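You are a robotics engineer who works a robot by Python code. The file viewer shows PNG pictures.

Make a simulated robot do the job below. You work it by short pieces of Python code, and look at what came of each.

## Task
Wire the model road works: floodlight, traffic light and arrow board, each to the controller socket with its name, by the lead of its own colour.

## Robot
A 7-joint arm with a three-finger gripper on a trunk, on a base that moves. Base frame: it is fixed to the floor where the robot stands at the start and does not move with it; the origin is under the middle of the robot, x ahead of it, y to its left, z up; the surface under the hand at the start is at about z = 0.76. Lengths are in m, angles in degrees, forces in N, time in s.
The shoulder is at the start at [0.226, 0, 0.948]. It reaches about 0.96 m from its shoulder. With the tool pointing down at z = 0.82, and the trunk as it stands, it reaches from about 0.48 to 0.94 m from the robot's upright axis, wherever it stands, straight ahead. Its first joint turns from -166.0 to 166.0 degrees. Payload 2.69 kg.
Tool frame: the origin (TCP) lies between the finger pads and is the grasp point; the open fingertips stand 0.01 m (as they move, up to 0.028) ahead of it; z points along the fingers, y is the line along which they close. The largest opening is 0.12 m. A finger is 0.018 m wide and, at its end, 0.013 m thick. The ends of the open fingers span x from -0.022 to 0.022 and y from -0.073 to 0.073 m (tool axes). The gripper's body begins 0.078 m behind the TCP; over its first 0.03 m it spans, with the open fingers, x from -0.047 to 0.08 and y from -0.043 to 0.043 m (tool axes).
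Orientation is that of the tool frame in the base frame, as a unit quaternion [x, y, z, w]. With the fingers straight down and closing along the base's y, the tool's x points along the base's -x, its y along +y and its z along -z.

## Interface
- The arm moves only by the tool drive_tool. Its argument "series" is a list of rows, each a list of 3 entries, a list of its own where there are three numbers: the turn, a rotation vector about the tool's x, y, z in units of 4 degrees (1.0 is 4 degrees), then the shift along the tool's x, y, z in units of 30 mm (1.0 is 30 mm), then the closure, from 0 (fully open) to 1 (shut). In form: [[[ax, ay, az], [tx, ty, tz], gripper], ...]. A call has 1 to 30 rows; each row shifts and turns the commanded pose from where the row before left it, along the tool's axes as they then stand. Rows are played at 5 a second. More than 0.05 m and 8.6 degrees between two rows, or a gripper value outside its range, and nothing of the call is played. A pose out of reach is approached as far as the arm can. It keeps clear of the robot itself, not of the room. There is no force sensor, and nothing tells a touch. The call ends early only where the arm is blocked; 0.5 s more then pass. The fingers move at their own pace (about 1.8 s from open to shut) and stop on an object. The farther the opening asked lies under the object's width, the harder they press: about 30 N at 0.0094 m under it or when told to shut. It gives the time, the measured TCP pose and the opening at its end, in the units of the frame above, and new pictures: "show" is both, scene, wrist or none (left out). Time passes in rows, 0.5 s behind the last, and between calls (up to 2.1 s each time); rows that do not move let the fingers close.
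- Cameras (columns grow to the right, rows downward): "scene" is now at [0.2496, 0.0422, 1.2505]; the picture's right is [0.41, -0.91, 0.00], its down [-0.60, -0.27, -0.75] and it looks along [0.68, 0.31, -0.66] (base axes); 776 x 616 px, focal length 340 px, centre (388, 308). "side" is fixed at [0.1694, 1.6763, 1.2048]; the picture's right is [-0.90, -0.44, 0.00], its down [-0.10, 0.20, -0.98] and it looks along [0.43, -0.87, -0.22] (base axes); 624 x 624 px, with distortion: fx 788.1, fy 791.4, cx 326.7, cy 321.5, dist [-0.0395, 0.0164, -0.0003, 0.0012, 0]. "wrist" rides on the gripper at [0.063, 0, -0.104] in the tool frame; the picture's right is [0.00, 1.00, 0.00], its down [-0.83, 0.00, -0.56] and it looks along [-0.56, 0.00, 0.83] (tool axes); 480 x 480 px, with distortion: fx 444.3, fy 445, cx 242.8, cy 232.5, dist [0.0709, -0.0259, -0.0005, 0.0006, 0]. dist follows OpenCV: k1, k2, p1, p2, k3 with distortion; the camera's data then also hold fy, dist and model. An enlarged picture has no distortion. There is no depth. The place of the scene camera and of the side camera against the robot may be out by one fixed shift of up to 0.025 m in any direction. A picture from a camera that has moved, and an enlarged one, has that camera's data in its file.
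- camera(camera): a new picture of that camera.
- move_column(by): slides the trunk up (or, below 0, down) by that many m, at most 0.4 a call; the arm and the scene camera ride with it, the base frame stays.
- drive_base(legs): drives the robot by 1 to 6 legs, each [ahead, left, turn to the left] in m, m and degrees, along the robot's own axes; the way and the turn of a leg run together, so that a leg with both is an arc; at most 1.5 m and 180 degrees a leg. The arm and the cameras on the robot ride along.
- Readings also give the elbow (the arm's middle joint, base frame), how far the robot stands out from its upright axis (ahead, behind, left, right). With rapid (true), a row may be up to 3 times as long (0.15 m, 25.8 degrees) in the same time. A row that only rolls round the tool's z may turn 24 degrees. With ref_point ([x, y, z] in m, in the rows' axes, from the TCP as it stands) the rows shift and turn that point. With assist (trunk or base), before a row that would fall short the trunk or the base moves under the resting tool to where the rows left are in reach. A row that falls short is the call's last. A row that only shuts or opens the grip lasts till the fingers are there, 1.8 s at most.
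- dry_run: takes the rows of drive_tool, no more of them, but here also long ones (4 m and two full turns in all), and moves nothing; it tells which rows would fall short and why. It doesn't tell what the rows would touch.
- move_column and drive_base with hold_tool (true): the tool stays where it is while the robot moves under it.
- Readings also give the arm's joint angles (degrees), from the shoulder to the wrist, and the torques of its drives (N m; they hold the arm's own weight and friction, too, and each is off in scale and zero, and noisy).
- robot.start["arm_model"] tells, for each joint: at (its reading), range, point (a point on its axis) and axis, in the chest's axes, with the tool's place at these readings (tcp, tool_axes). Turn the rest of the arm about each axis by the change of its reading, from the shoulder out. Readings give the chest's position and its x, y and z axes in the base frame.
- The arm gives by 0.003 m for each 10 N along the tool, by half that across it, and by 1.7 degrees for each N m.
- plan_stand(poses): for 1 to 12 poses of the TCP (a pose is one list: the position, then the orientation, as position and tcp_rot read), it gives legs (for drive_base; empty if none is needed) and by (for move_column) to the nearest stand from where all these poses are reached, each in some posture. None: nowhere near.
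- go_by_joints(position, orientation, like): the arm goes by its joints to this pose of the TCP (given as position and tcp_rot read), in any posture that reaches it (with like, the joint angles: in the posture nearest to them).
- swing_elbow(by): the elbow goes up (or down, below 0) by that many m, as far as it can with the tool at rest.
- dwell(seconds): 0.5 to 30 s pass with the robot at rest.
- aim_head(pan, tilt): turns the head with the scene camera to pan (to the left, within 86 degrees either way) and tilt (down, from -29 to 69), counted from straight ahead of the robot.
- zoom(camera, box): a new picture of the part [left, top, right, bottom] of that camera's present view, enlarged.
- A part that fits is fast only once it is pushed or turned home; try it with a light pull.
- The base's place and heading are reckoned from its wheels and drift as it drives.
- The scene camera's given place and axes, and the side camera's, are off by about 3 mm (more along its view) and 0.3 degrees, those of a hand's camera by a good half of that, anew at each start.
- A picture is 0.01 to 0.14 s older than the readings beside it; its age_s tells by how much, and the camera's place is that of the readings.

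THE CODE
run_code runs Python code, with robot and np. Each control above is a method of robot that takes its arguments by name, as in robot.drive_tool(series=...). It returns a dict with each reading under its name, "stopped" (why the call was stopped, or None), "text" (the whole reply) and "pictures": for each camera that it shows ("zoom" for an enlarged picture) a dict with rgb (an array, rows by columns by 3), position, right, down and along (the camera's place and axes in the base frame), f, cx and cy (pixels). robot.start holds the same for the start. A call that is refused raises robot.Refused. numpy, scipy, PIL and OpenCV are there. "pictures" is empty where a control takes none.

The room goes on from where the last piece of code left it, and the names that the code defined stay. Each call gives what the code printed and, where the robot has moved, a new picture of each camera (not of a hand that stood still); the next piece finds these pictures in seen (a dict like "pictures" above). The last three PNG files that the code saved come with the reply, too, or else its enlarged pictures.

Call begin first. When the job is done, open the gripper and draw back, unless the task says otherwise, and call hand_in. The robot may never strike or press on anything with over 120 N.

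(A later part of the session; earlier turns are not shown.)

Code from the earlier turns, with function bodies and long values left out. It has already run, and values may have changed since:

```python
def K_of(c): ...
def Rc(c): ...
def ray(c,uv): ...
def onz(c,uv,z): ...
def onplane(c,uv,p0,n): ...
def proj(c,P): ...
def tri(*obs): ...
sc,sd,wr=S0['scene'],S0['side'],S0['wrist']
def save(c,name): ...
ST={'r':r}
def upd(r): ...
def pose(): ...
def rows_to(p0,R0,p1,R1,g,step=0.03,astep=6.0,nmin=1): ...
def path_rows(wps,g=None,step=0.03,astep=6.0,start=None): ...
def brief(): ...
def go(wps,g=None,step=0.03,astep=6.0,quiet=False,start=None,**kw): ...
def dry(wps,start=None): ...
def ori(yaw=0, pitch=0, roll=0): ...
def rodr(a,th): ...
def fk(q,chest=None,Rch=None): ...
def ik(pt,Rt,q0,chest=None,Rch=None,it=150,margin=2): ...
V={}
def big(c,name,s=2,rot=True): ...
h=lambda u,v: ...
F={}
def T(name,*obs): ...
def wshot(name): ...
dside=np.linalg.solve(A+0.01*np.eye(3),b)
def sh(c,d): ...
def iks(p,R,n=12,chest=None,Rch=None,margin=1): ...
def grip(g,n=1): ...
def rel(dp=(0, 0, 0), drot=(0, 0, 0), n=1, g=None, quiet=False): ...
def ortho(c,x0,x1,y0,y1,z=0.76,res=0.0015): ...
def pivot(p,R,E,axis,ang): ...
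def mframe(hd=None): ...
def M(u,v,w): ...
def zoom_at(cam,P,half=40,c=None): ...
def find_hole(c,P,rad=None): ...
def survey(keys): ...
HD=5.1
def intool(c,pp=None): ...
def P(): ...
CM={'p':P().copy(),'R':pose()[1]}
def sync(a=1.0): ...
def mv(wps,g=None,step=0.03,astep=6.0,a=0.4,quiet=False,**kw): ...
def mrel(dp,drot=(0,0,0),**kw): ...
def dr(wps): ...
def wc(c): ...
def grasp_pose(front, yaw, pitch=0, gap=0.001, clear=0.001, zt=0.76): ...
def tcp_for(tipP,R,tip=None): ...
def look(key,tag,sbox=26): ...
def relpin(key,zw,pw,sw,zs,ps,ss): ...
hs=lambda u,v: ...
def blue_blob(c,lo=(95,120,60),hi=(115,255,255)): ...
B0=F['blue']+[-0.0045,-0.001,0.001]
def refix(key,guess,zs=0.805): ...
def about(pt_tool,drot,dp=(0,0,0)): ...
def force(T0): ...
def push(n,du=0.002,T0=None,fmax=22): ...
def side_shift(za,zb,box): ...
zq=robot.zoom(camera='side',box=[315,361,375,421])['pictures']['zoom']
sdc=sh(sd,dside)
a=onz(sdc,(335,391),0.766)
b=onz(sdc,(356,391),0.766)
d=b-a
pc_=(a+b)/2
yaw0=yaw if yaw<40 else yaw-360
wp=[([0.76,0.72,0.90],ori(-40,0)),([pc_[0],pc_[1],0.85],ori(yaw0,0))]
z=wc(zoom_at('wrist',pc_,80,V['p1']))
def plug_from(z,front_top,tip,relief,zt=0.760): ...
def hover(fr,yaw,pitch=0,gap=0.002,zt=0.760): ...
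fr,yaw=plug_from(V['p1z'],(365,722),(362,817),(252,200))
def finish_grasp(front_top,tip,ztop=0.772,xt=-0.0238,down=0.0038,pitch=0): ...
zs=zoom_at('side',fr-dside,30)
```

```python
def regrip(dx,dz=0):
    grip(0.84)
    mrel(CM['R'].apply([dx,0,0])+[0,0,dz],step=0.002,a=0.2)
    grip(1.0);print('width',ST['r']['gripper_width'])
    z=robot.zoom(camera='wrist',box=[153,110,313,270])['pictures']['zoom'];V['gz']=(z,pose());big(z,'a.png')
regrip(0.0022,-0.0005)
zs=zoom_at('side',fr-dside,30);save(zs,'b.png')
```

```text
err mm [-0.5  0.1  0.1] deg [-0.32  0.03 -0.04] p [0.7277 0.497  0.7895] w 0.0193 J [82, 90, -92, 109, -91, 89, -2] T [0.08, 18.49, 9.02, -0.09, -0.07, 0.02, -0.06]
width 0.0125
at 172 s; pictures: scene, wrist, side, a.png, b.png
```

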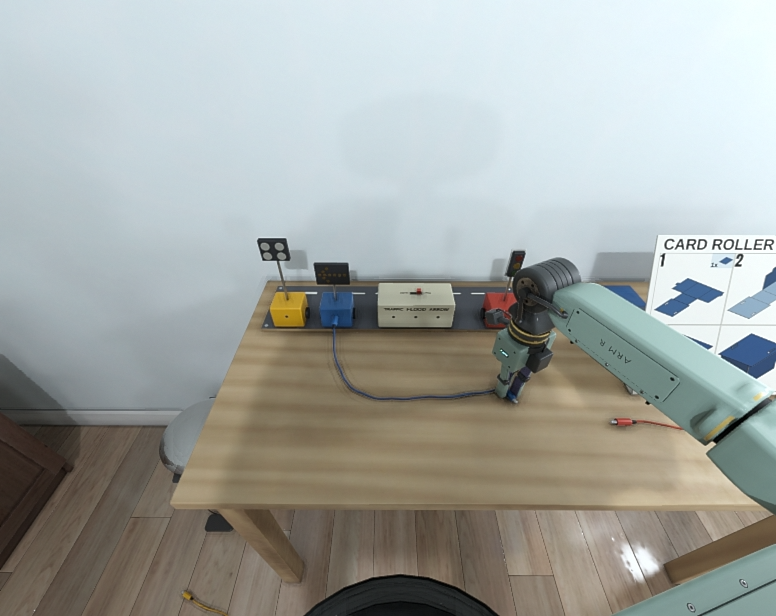

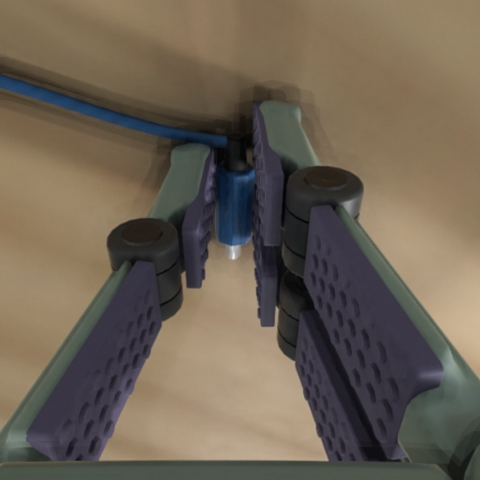

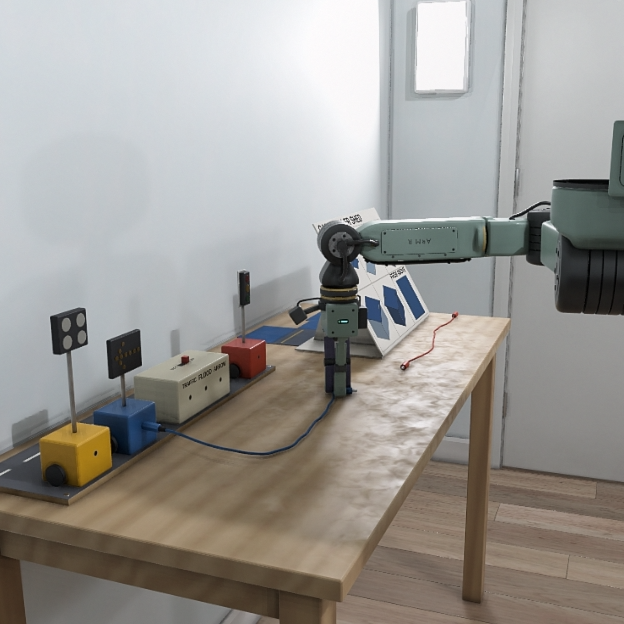

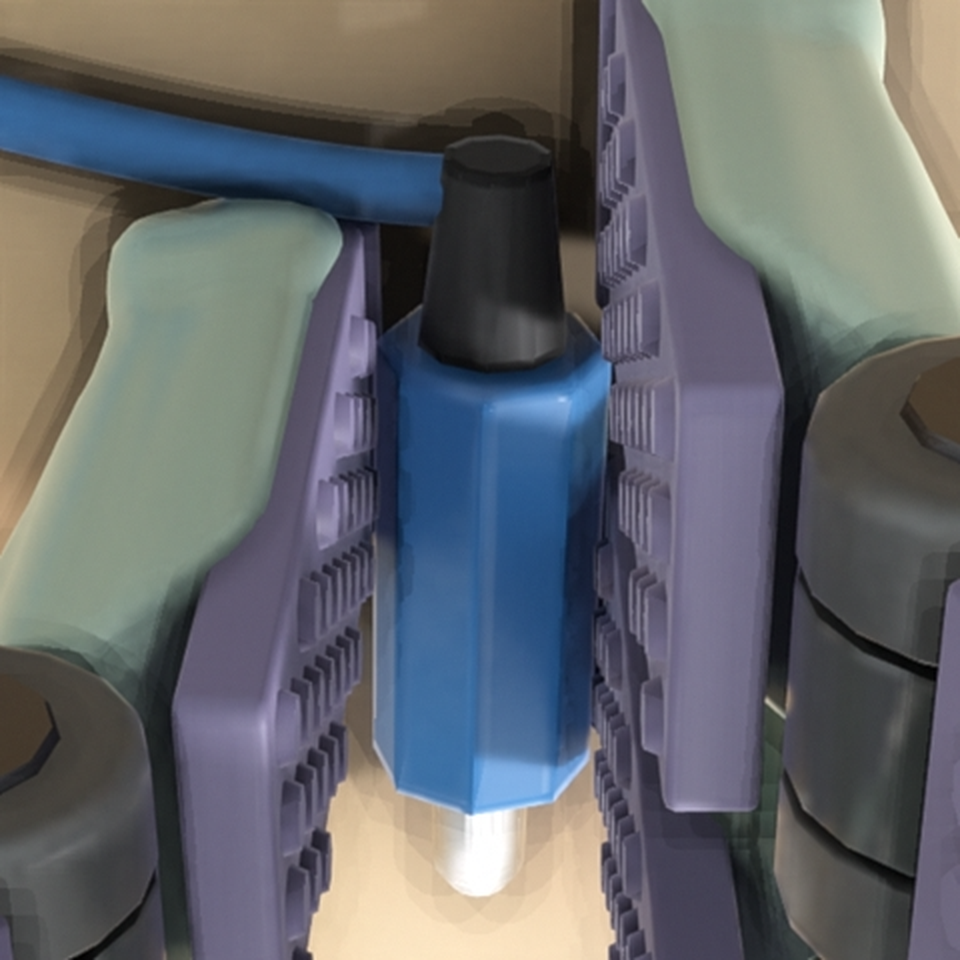

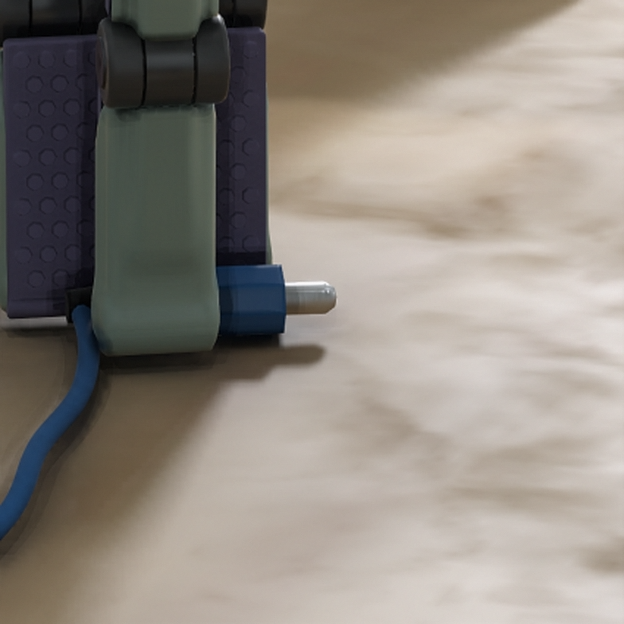

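```python
regrip(0.0017,0)
zs=zoom_at('side',fr-dside,30);save(zs,'b.png')
```

```text
err mm [-0.4  0.5 -0.5] deg [-0.26  0.03 -0.03] p [0.7291 0.4984 0.7889] w 0.0192 J [82, 90, -92, 108, -91, 89, -2] T [0.03, 18.2, 9.18, 0.12, 0.0, 0.02, -0.2]
width 0.0123
at 174 s; pictures: scene, wrist, side, a.png, b.png
```

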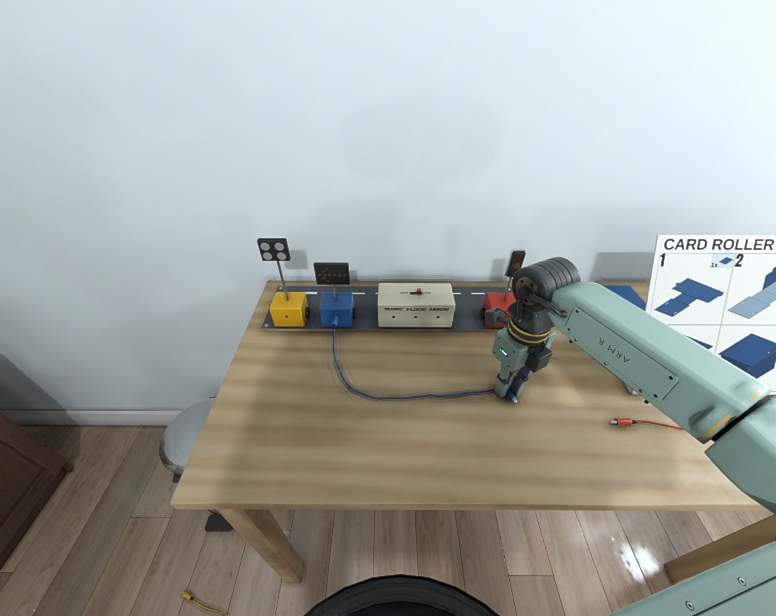

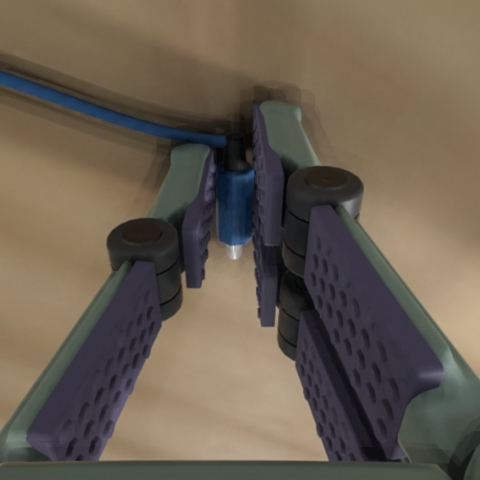

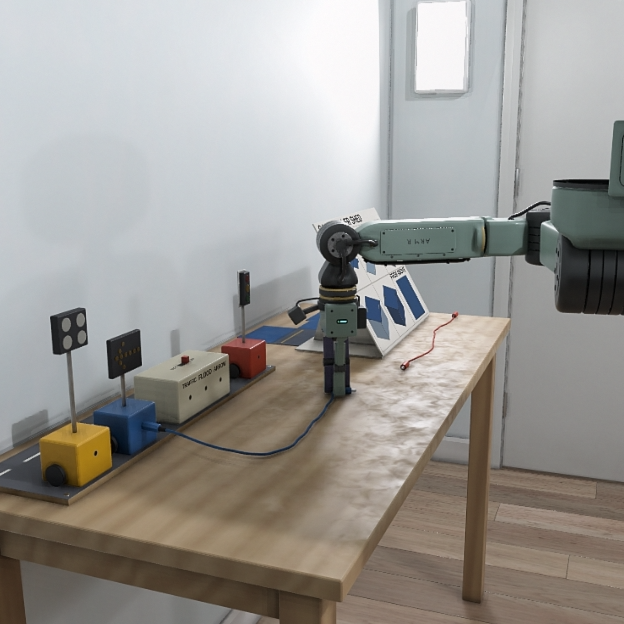

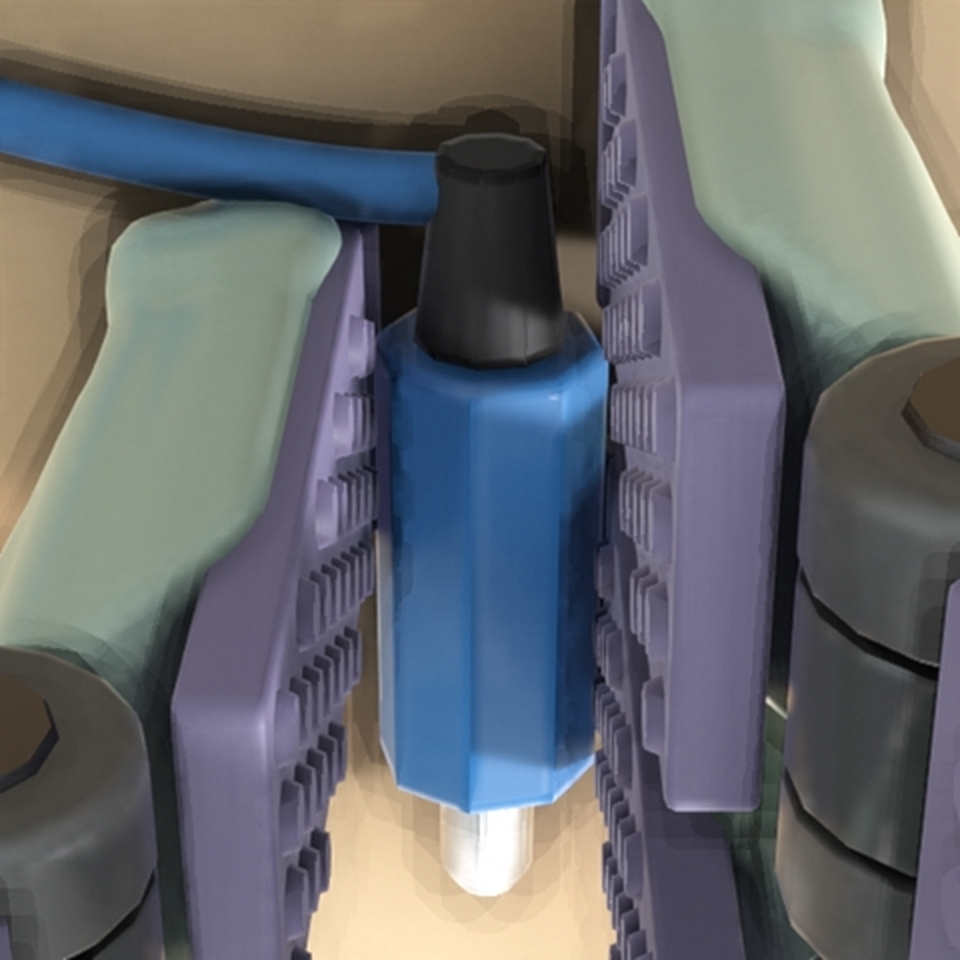

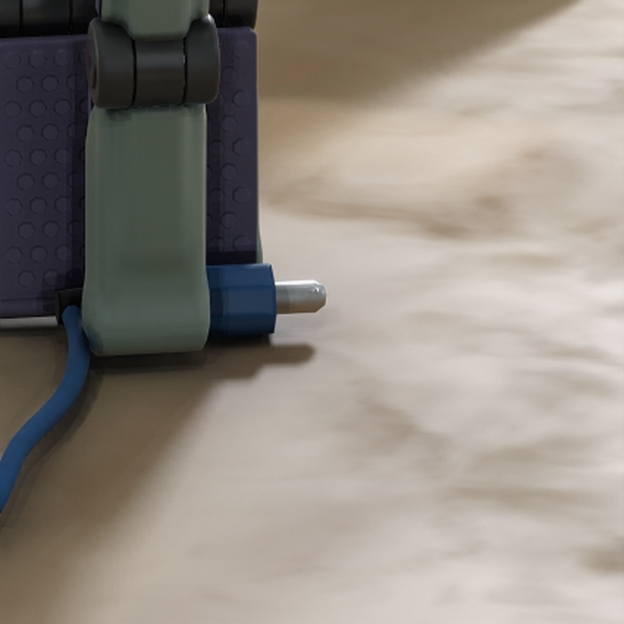

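```python
mrel([0,0,0.05],step=0.015)
dF=np.array([0.8635,0.8586,0.805])-B0
Rin=ori(HD,2.5)
TIP=np.array([-0.0335,0.0,0.022])
A0=F['ARROW']+dF+[0,0.0012,0]
wp=[([0.73,0.53,0.845],ori(-90,0)),([0.76,0.59,0.84],ori(-35,0)),(tcp_for(A0+M(-0.035,0,0.0),Rin),Rin)]
if dr(wp): mv(wp,step=0.015,astep=5)
refix('ARROW',A0)
mv([(tcp_for(F['ARROW']+M(-0.007,0,0),Rin),Rin)],step=0.008)
zw,zs=look('ARROW','j1')
```

```text
err mm [-0.1 -2.5  2.1] deg [-0.21  0.02 -0.02] p [0.7293 0.4955 0.8414] w 0.0123 J [82, 94, -87, 108, -86, 92, -2] T [-0.24, 17.48, 8.77, -0.69, -0.03, 0.07, -0.2]
every row is in reach
err mm [-0.   1.5 -0.6] deg [ 0.25 -0.47  0.18] p [0.8153 0.6255 0.8258] w 0.0123 J [62, 90, -87, 99, -91, 91, -142] T [0.06, 19.44, 9.34, -0.29, -0.17, -0.15, -0.21]
ARROW (np.float64(200.96124031007753), np.float64(231.973044397463)) [0.8848 0.6272 0.805 ] shift [ 0.36   -2.9867 -0.8539]
err mm [ 0.2 -0.8 -0.6] deg [-0.1  -0.37  0.06] p [0.8437 0.6227 0.8249] w 0.0123 J [58, 90, -87, 93, -91, 90, -145] T [0.48, 20.25, 9.03, 0.43, -0.15, -0.14, -0.09]
at 184 s; pictures: scene, wrist, side, a.png, b.png
```

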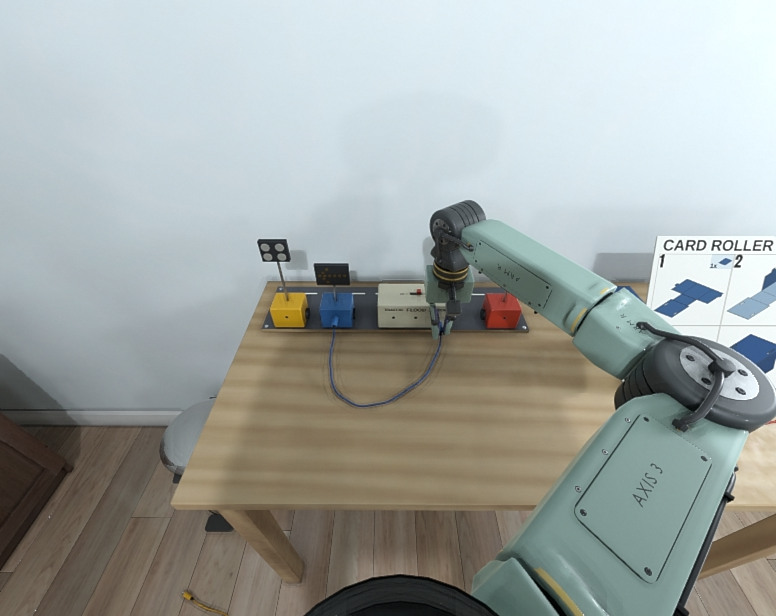

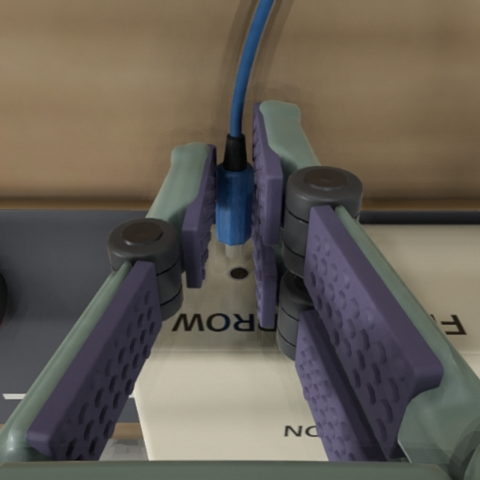

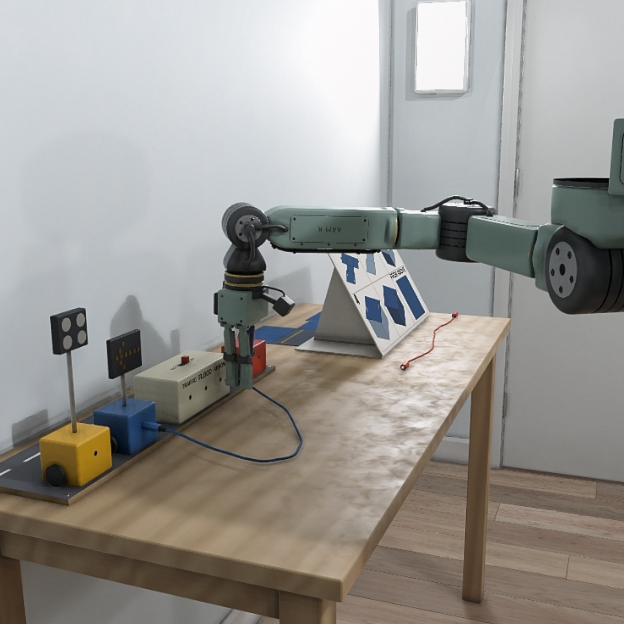

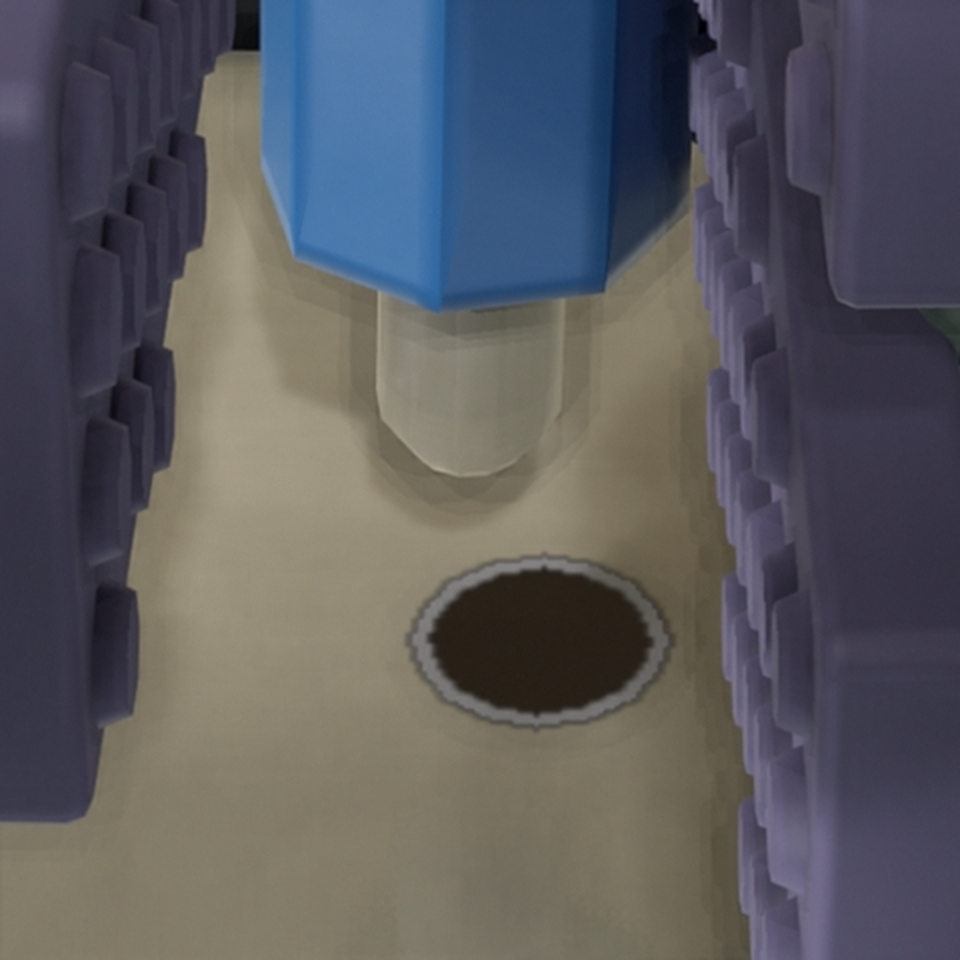

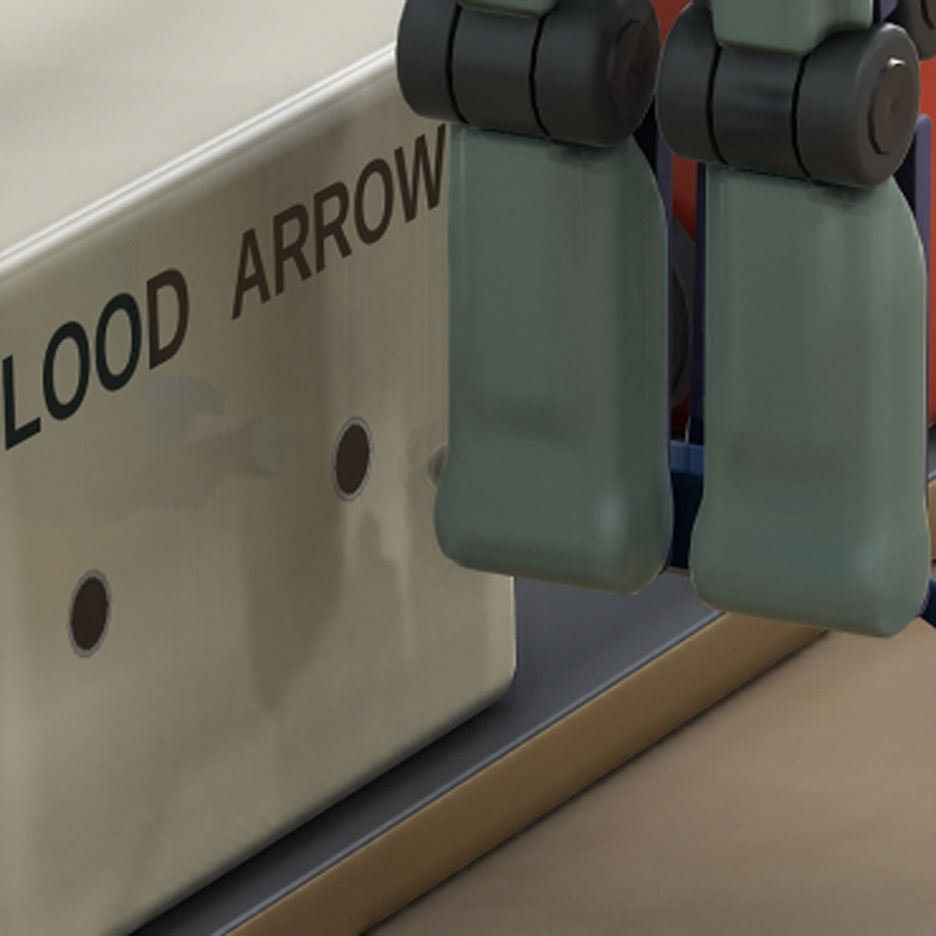

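```python
d=relpin('ARROW',zw,h(471,385),h(541,641),zs,hs(455,470),hs(352,459))
mrel(M(-d[0]-0.005,-d[1],-d[2]),step=0.002,a=0)
zw,zs=look('ARROW','j2')
```

```text
pin centre rel. socket u,v,w mm [-9.617  -2.0777 -0.5513] res [0.07 0.07]
err mm [-0.1  1.3  0.4] deg [-0.06 -0.22  0.03] p [0.8479 0.627  0.8262] w 0.0123 J [57, 91, -87, 92, -91, 91, -145] T [-0.07, 20.89, 8.97, -0.19, -0.09, -0.03, -0.2]
at 185 s; pictures: scene, wrist, side, a.png, b.png
```

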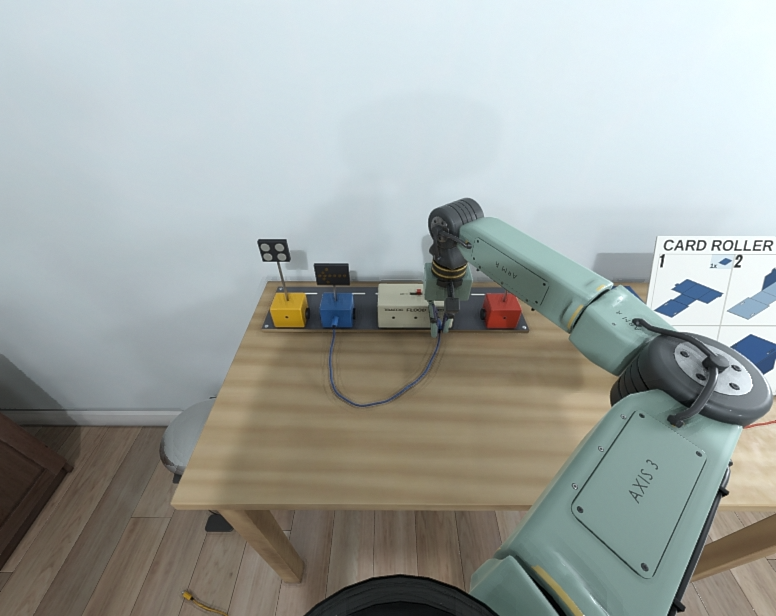

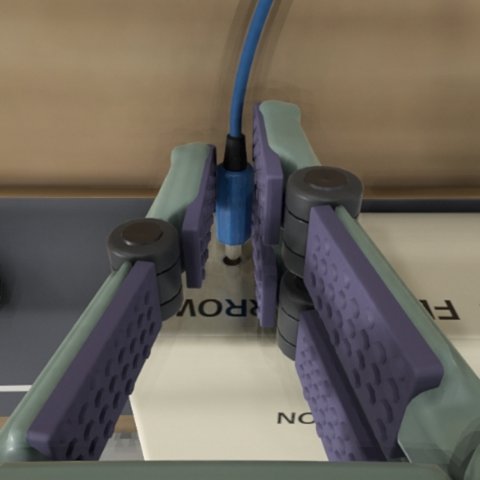

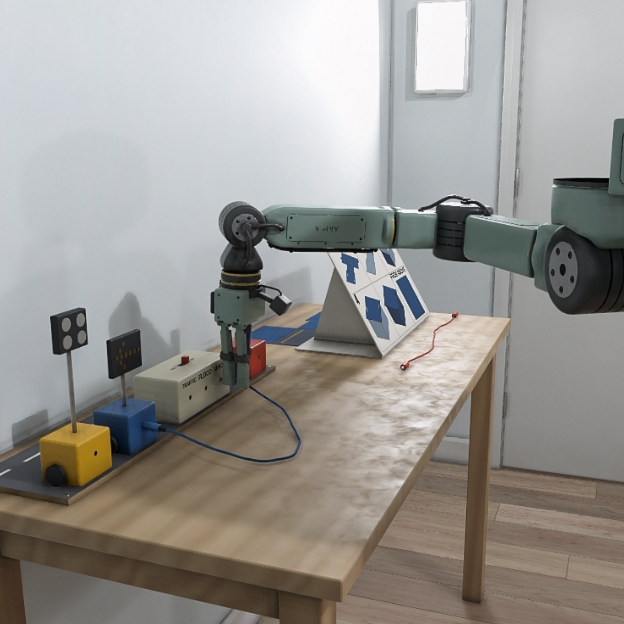

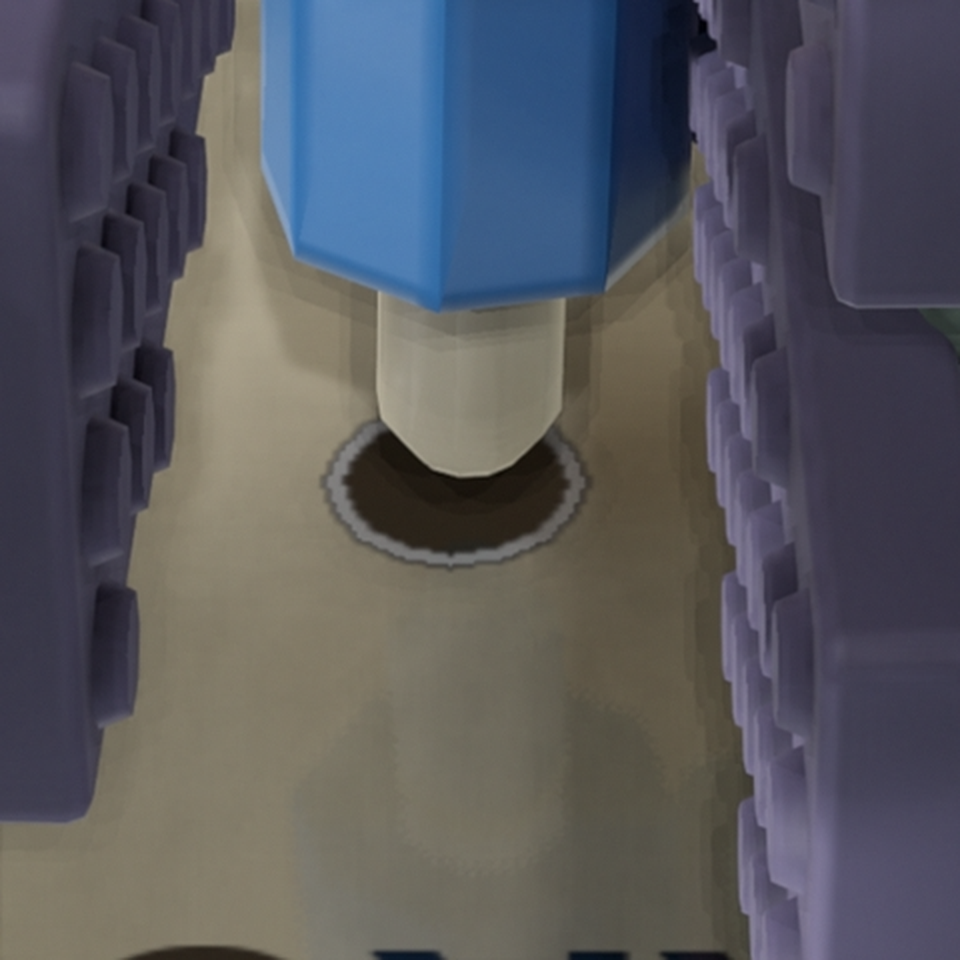

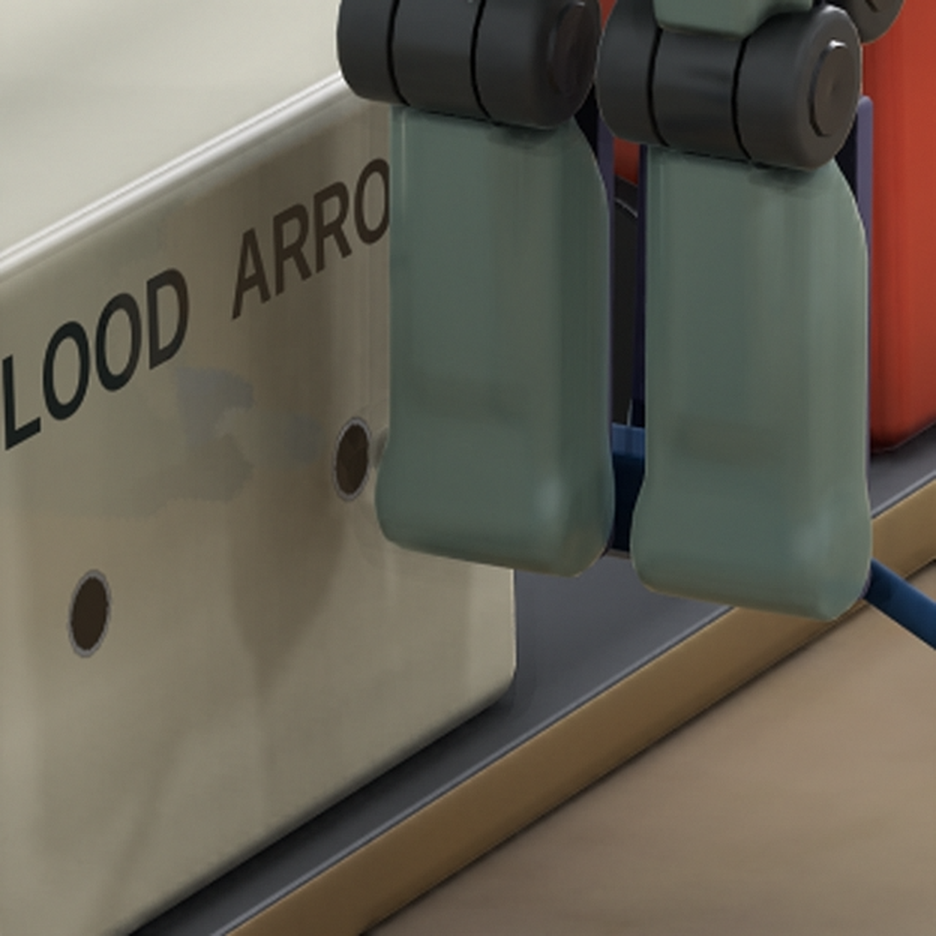

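```python
d=relpin('ARROW',zw,h(471,385),h(456,482),zs,hs(397,452),hs(352,459))
mrel(M(0,-d[1],-d[2]),a=0)
T0=np.array(ST['r']['joint torques'])
push(9,0.002,T0,fmax=14)
zw,zs=look('ARROW','j3')
```

```text
pin centre rel. socket u,v,w mm [-5.0211  0.521   1.413 ] res [0.05 0.05]
err mm [-0.5  1.6  1.7] deg [-0.06 -0.22  0.03] p [0.8476 0.6268 0.8261] w 0.0123 J [57, 90, -87, 92, -91, 90, -145] T [-0.13, 20.73, 8.94, 0.1, -0.13, -0.11, -0.12]
0 lag uvw [-1.2 -0.1 -0.1] F [-0.5 -0.1  1.1] w 0.0123 rot [-0.1 -0.2  0. ]
1 lag uvw [-1.4  0.9  0.7] F [0.4 0.2 0.9] w 0.0123 rot [-0.1 -0.1 -0.1]
2 lag uvw [-1.3  1.3 -0.1] F [ 2.8 -0.2 -1.8] w 0.0123 rot [-0.2  0.   0. ]
3 lag uvw [-0.9  1.5  0.2] F [5.1 0.2 0.2] w 0.0123 rot [0.  0.4 0. ]
4 lag uvw [-3.4  0.6  0.4] F [ 8.6  0.4 -1.6] w 0.0123 rot [-0.1  0.5  0. ]
5 lag uvw [-3.9  1.4  1.4] F [10.6  0.7 -1.2] w 0.0123 rot [-0.1  0.6 -0.2]
6 lag uvw [-3.6  0.3  0.3] F [ 8.4  0.6 -1.5] w 0.0123 rot [-0.2  0.3 -0.1]
7 lag uvw [-4.6  0.6  0.9] F [10.9  1.1 -1.2] w 0.0123 rot [-0.1  0.6 -0.1]
8 lag uvw [-6.4  0.5  1.1] F [18.2  0.9 -2.3] w 0.0123 rot [-0.2  0.9  0. ]
at 190 s; pictures: scene, wrist, side, a.png, b.png
```

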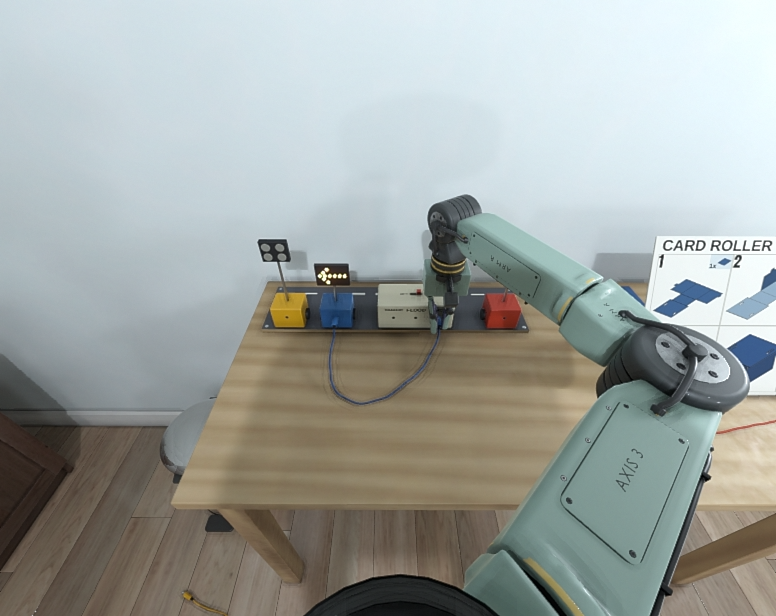

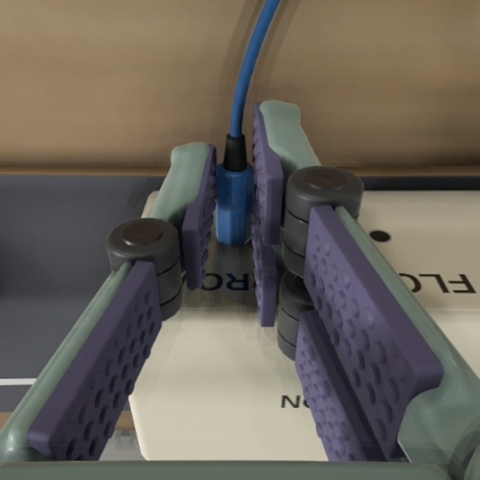

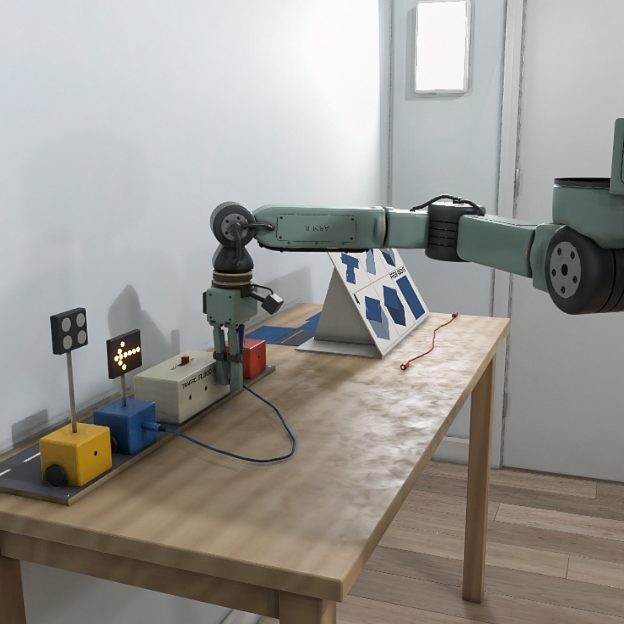

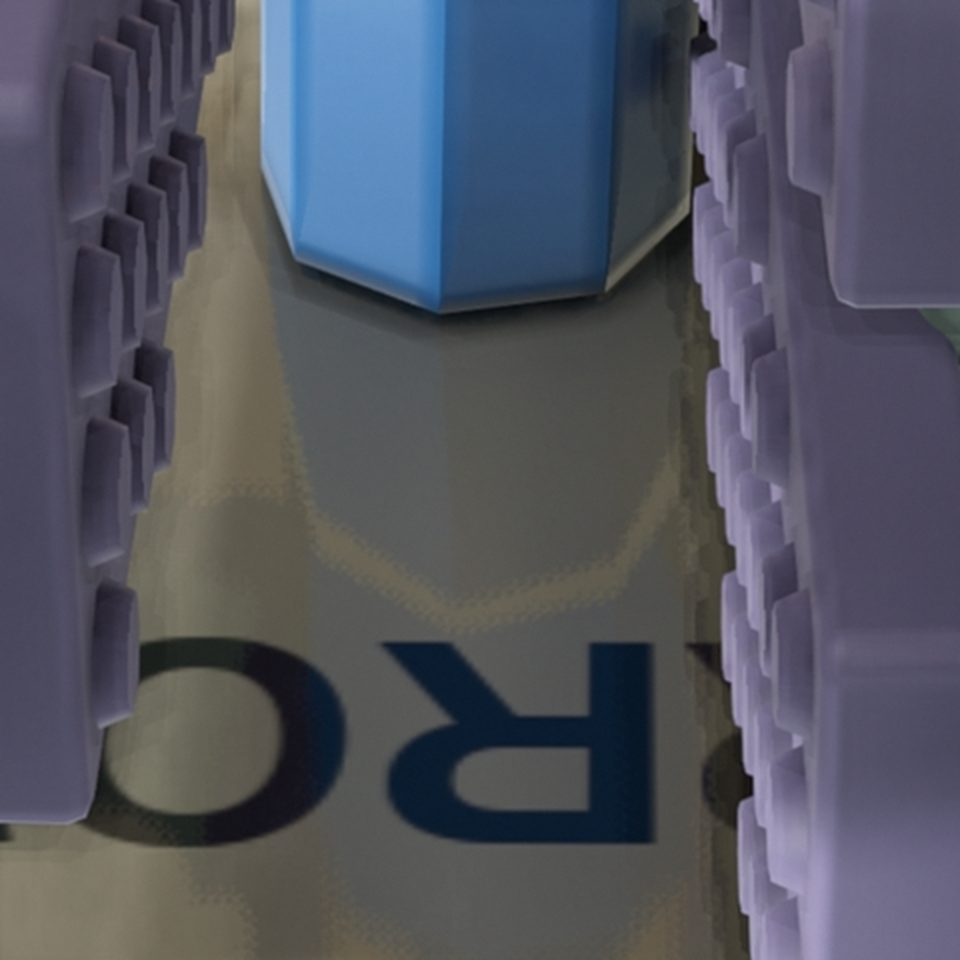

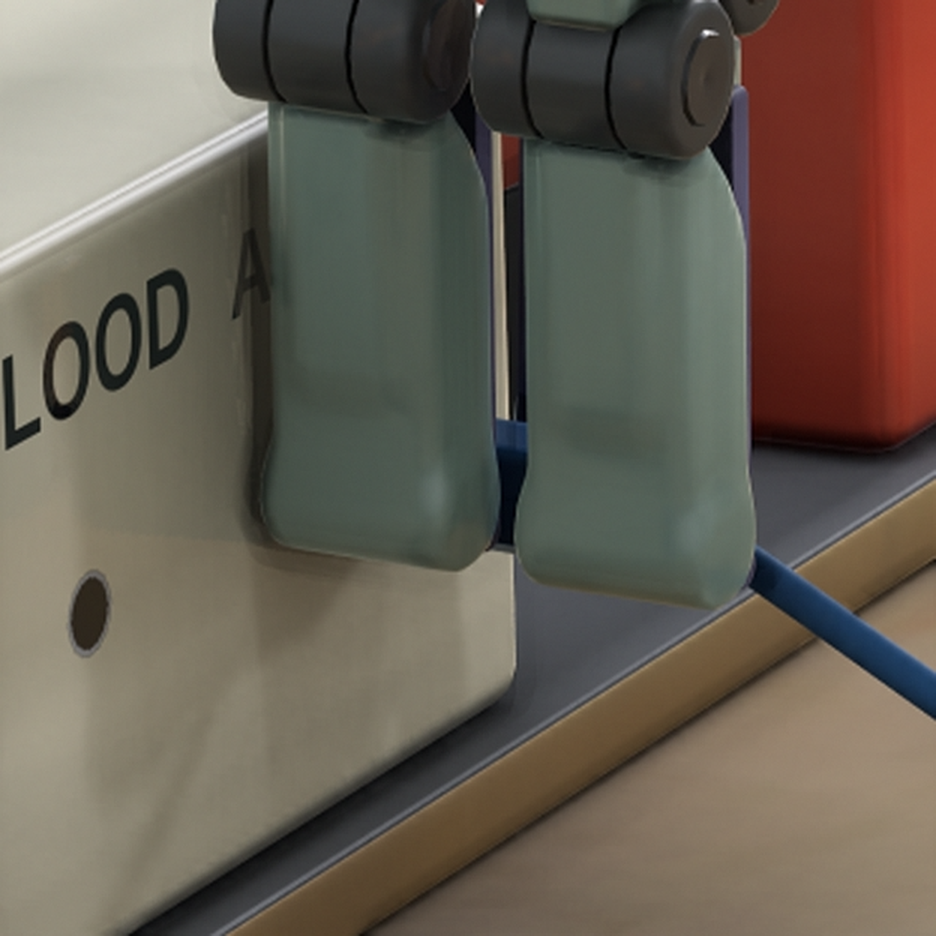

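```python
def neutral(T0,target=0.0):
    for i in range(8):
        f=force(T0)[0]
        if abs(f-target)<1.6: break
        mrel(M(float(np.clip(-(f-target)*0.00035,-0.004,0.004)),0,0),a=0,quiet=True)
    print('F',force(T0).round(1))
def reseat(key,T0,back=0.002):
    neutral(T0)
    grip(0.84);mrel(M(-back,0,0),a=0,quiet=True);grip(1.0)
    push(5,0.0015,T0,fmax=13)
def pull_release(key,T0,up=0.045):
    za=zoom_at('side',F[key]+M(-0.008,0,0)-dside,26)
    neutral(T0,-3.5)
    zb=zoom_at('side',F[key]+M(-0.008,0,0)-dside,26);print('finger shift under pull, px',side_shift(za,zb,(330,250,520,400)))
    neutral(T0,2.5)
    grip(0.8)
    mrel(M(-0.006,0,0.004),step=0.004,a=0,quiet=True)
    mrel(M(-0.04,0,up),step=0.012)
    zs=zoom_at('side',F[key]+M(-0.015,0,0)-dside,30);save(zs,'b.png')
    zw=zoom_at('wrist',F[key]+M(-0.012,0,0),60);save(zw,'a.png')
reseat('ARROW',T0)
pull_release('ARROW',T0)
```

```text
F [ 1.3  0.1 -0.6]
0 lag uvw [-2.5  1.  -0.2] F [2.5 0.  0.3] w 0.0125 rot [-0.2  0.1  0. ]
1 lag uvw [-3.9  1.1 -0. ] F [ 8.5  0.4 -0.1] w 0.0125 rot [-0.2  0.5 -0.1]
2 lag uvw [-5.2  1.1  0.2] F [14.9  0.9 -0.7] w 0.0125 rot [-0.2  0.8  0. ]
F [-5.  -0.7  1.6]
finger shift under pull, px (1, 3, 0.98)
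F [ 2.5 -0.1  1.1]
err mm [0.  0.5 1. ] deg [-0.19  0.12  0.03] p [0.8127 0.6225 0.8744] w 0.0241 J [62, 94, -83, 99, -86, 94, -142] T [-0.58, 19.75, 8.78, -0.77, 0.01, 0.07, -0.22]
at 199 s; pictures: scene, wrist, side, b.png, a.png
```

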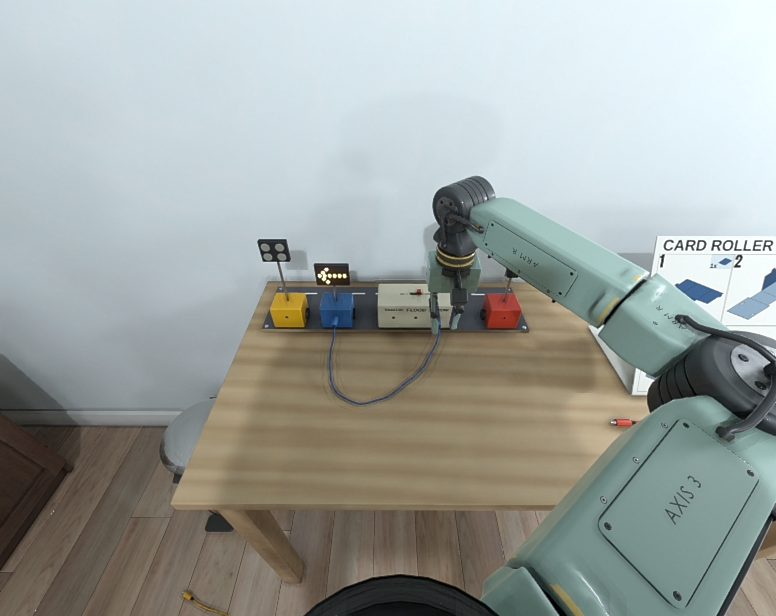

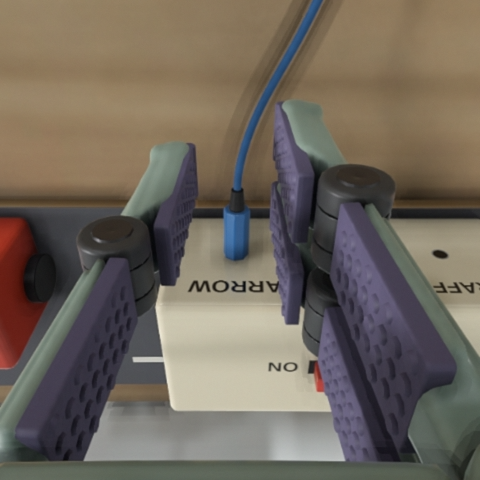

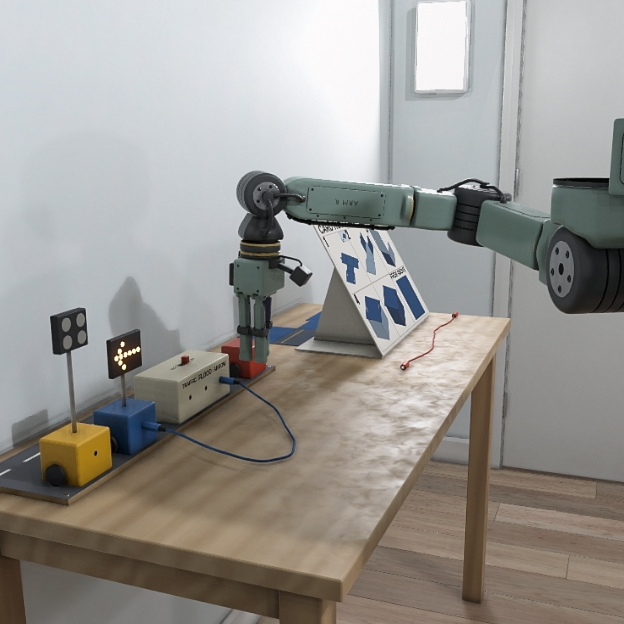

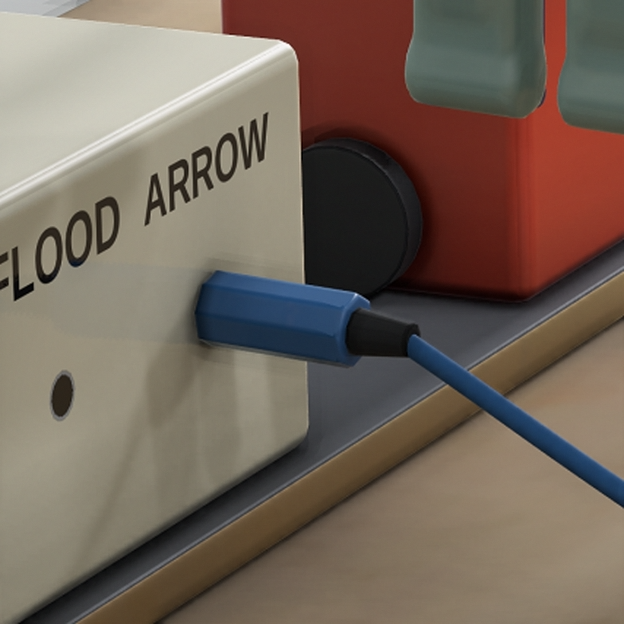

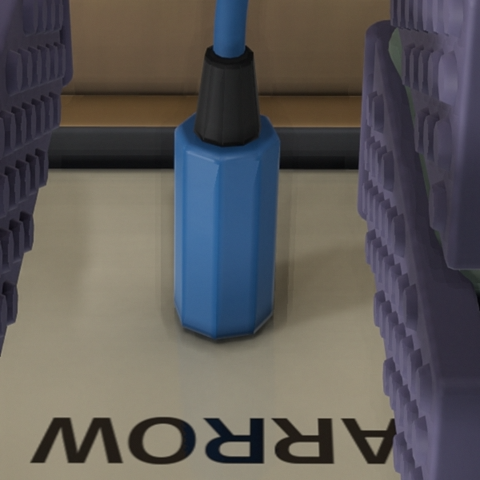

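```python
pr=np.array([0.688,0.298,0.766])
wp=[([0.74,0.56,0.93],ori(-60,0)),([0.68,0.45,0.93],ori(-160,0)),([0.68,0.36,0.90],ori(-255,0)),(pr+[0,0,0.08],ori(-264,0))]
if dr(wp): mv(wp,g=0.7,astep=8)
wshot('p1');z=wc(zoom_at('wrist',pr,80,V['p1']));V['p1z']=z
big(z,'a.png')
```

```text
every row is in reach
err mm [-1.3  1.9 -1.9] deg [ 0.14  0.33 -0.16] p [0.6867 0.2999 0.8441] w 0.036 J [95, 104, -98, 91, -76, 83, 85] T [0.38, 21.23, 8.47, -1.81, -0.04, -0.05, -0.14]
at 207 s; pictures: scene, wrist, side, a.png
```

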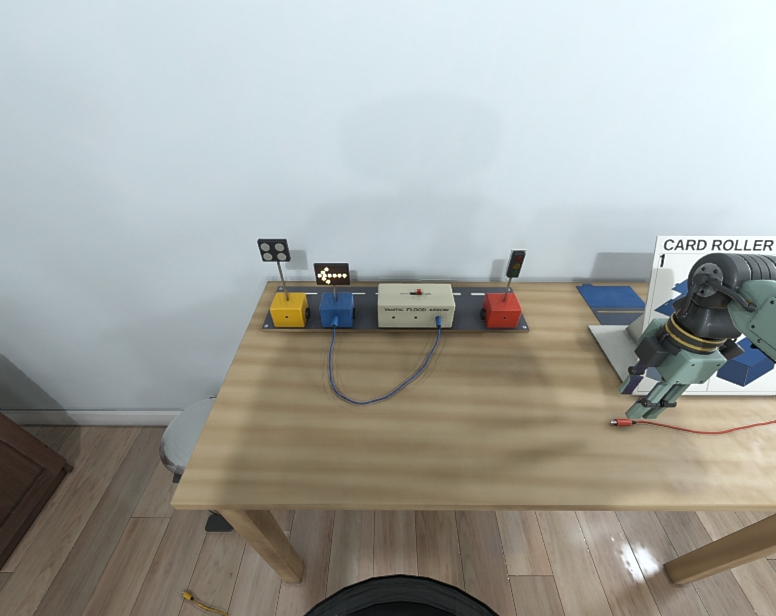

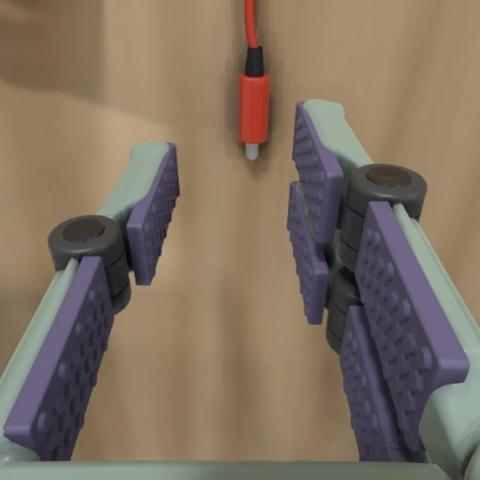

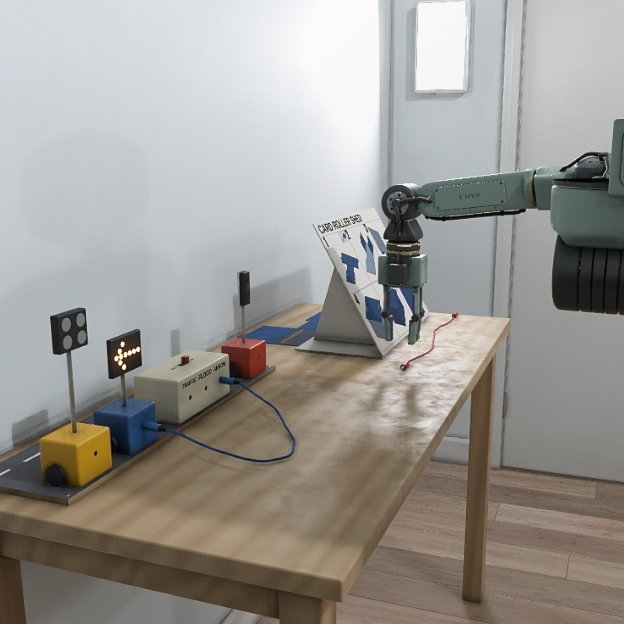

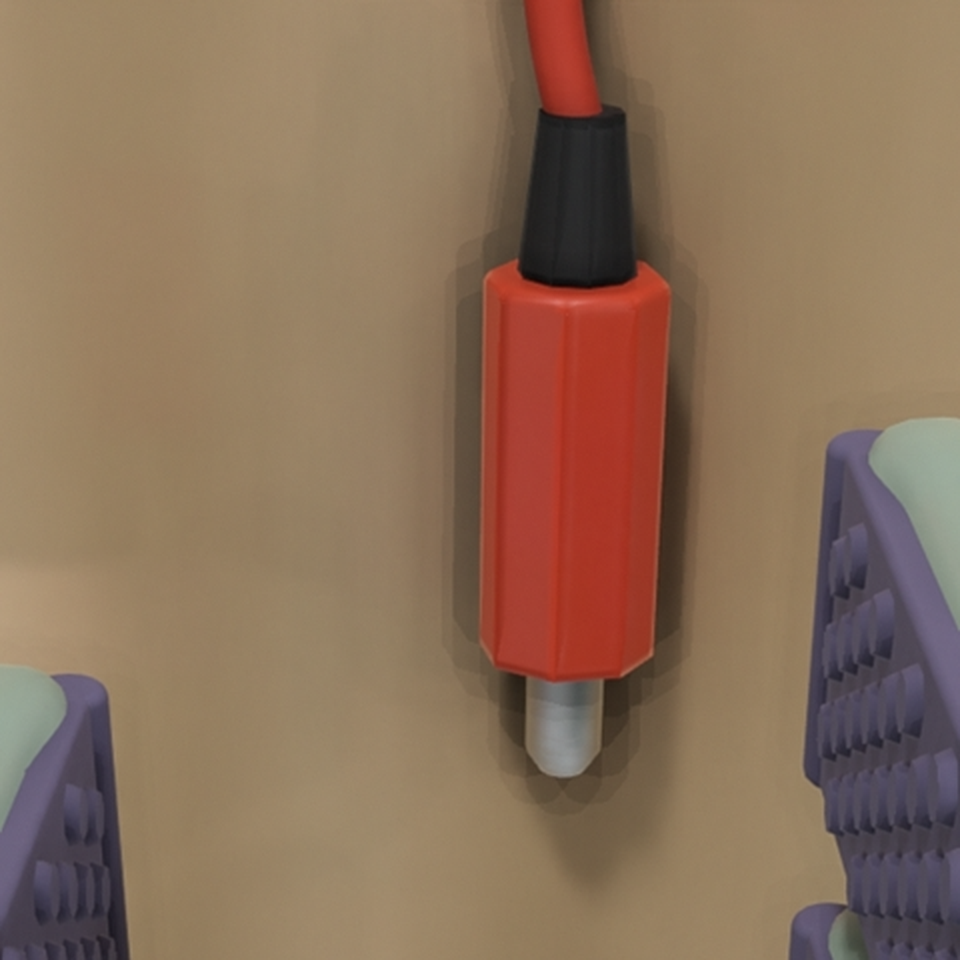

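```python
fr,yaw=plug_from(V['p1z'],(568,680),(563,777),(582,112))
pg,Rg_=hover(fr,yaw)
```

```text
front [0.6784 0.3093 0.766 ] yaw 95.28975066522653 len 0.046578354870318084 pin 0.010161315169279258
err mm [-1.8 -0.6 -0.5] deg [ 0.25 -0.23 -0.18] p [0.6788 0.2848 0.8105] w 0.0262 J [96, 101, -100, 91, -79, 80, 84] T [-0.15, 21.47, 8.96, -1.46, -0.16, -0.08, -0.11]
err mm [-1.3  1.2  1.2] deg [ 0.25 -0.23 -0.18] p [0.6793 0.2866 0.7942] w 0.0262 J [95, 100, -101, 91, -80, 79, 84] T [0.01, 21.07, 8.38, -1.67, -0.11, -0.01, -0.13]
at 209 s; pictures: scene, wrist, side, a.png
```

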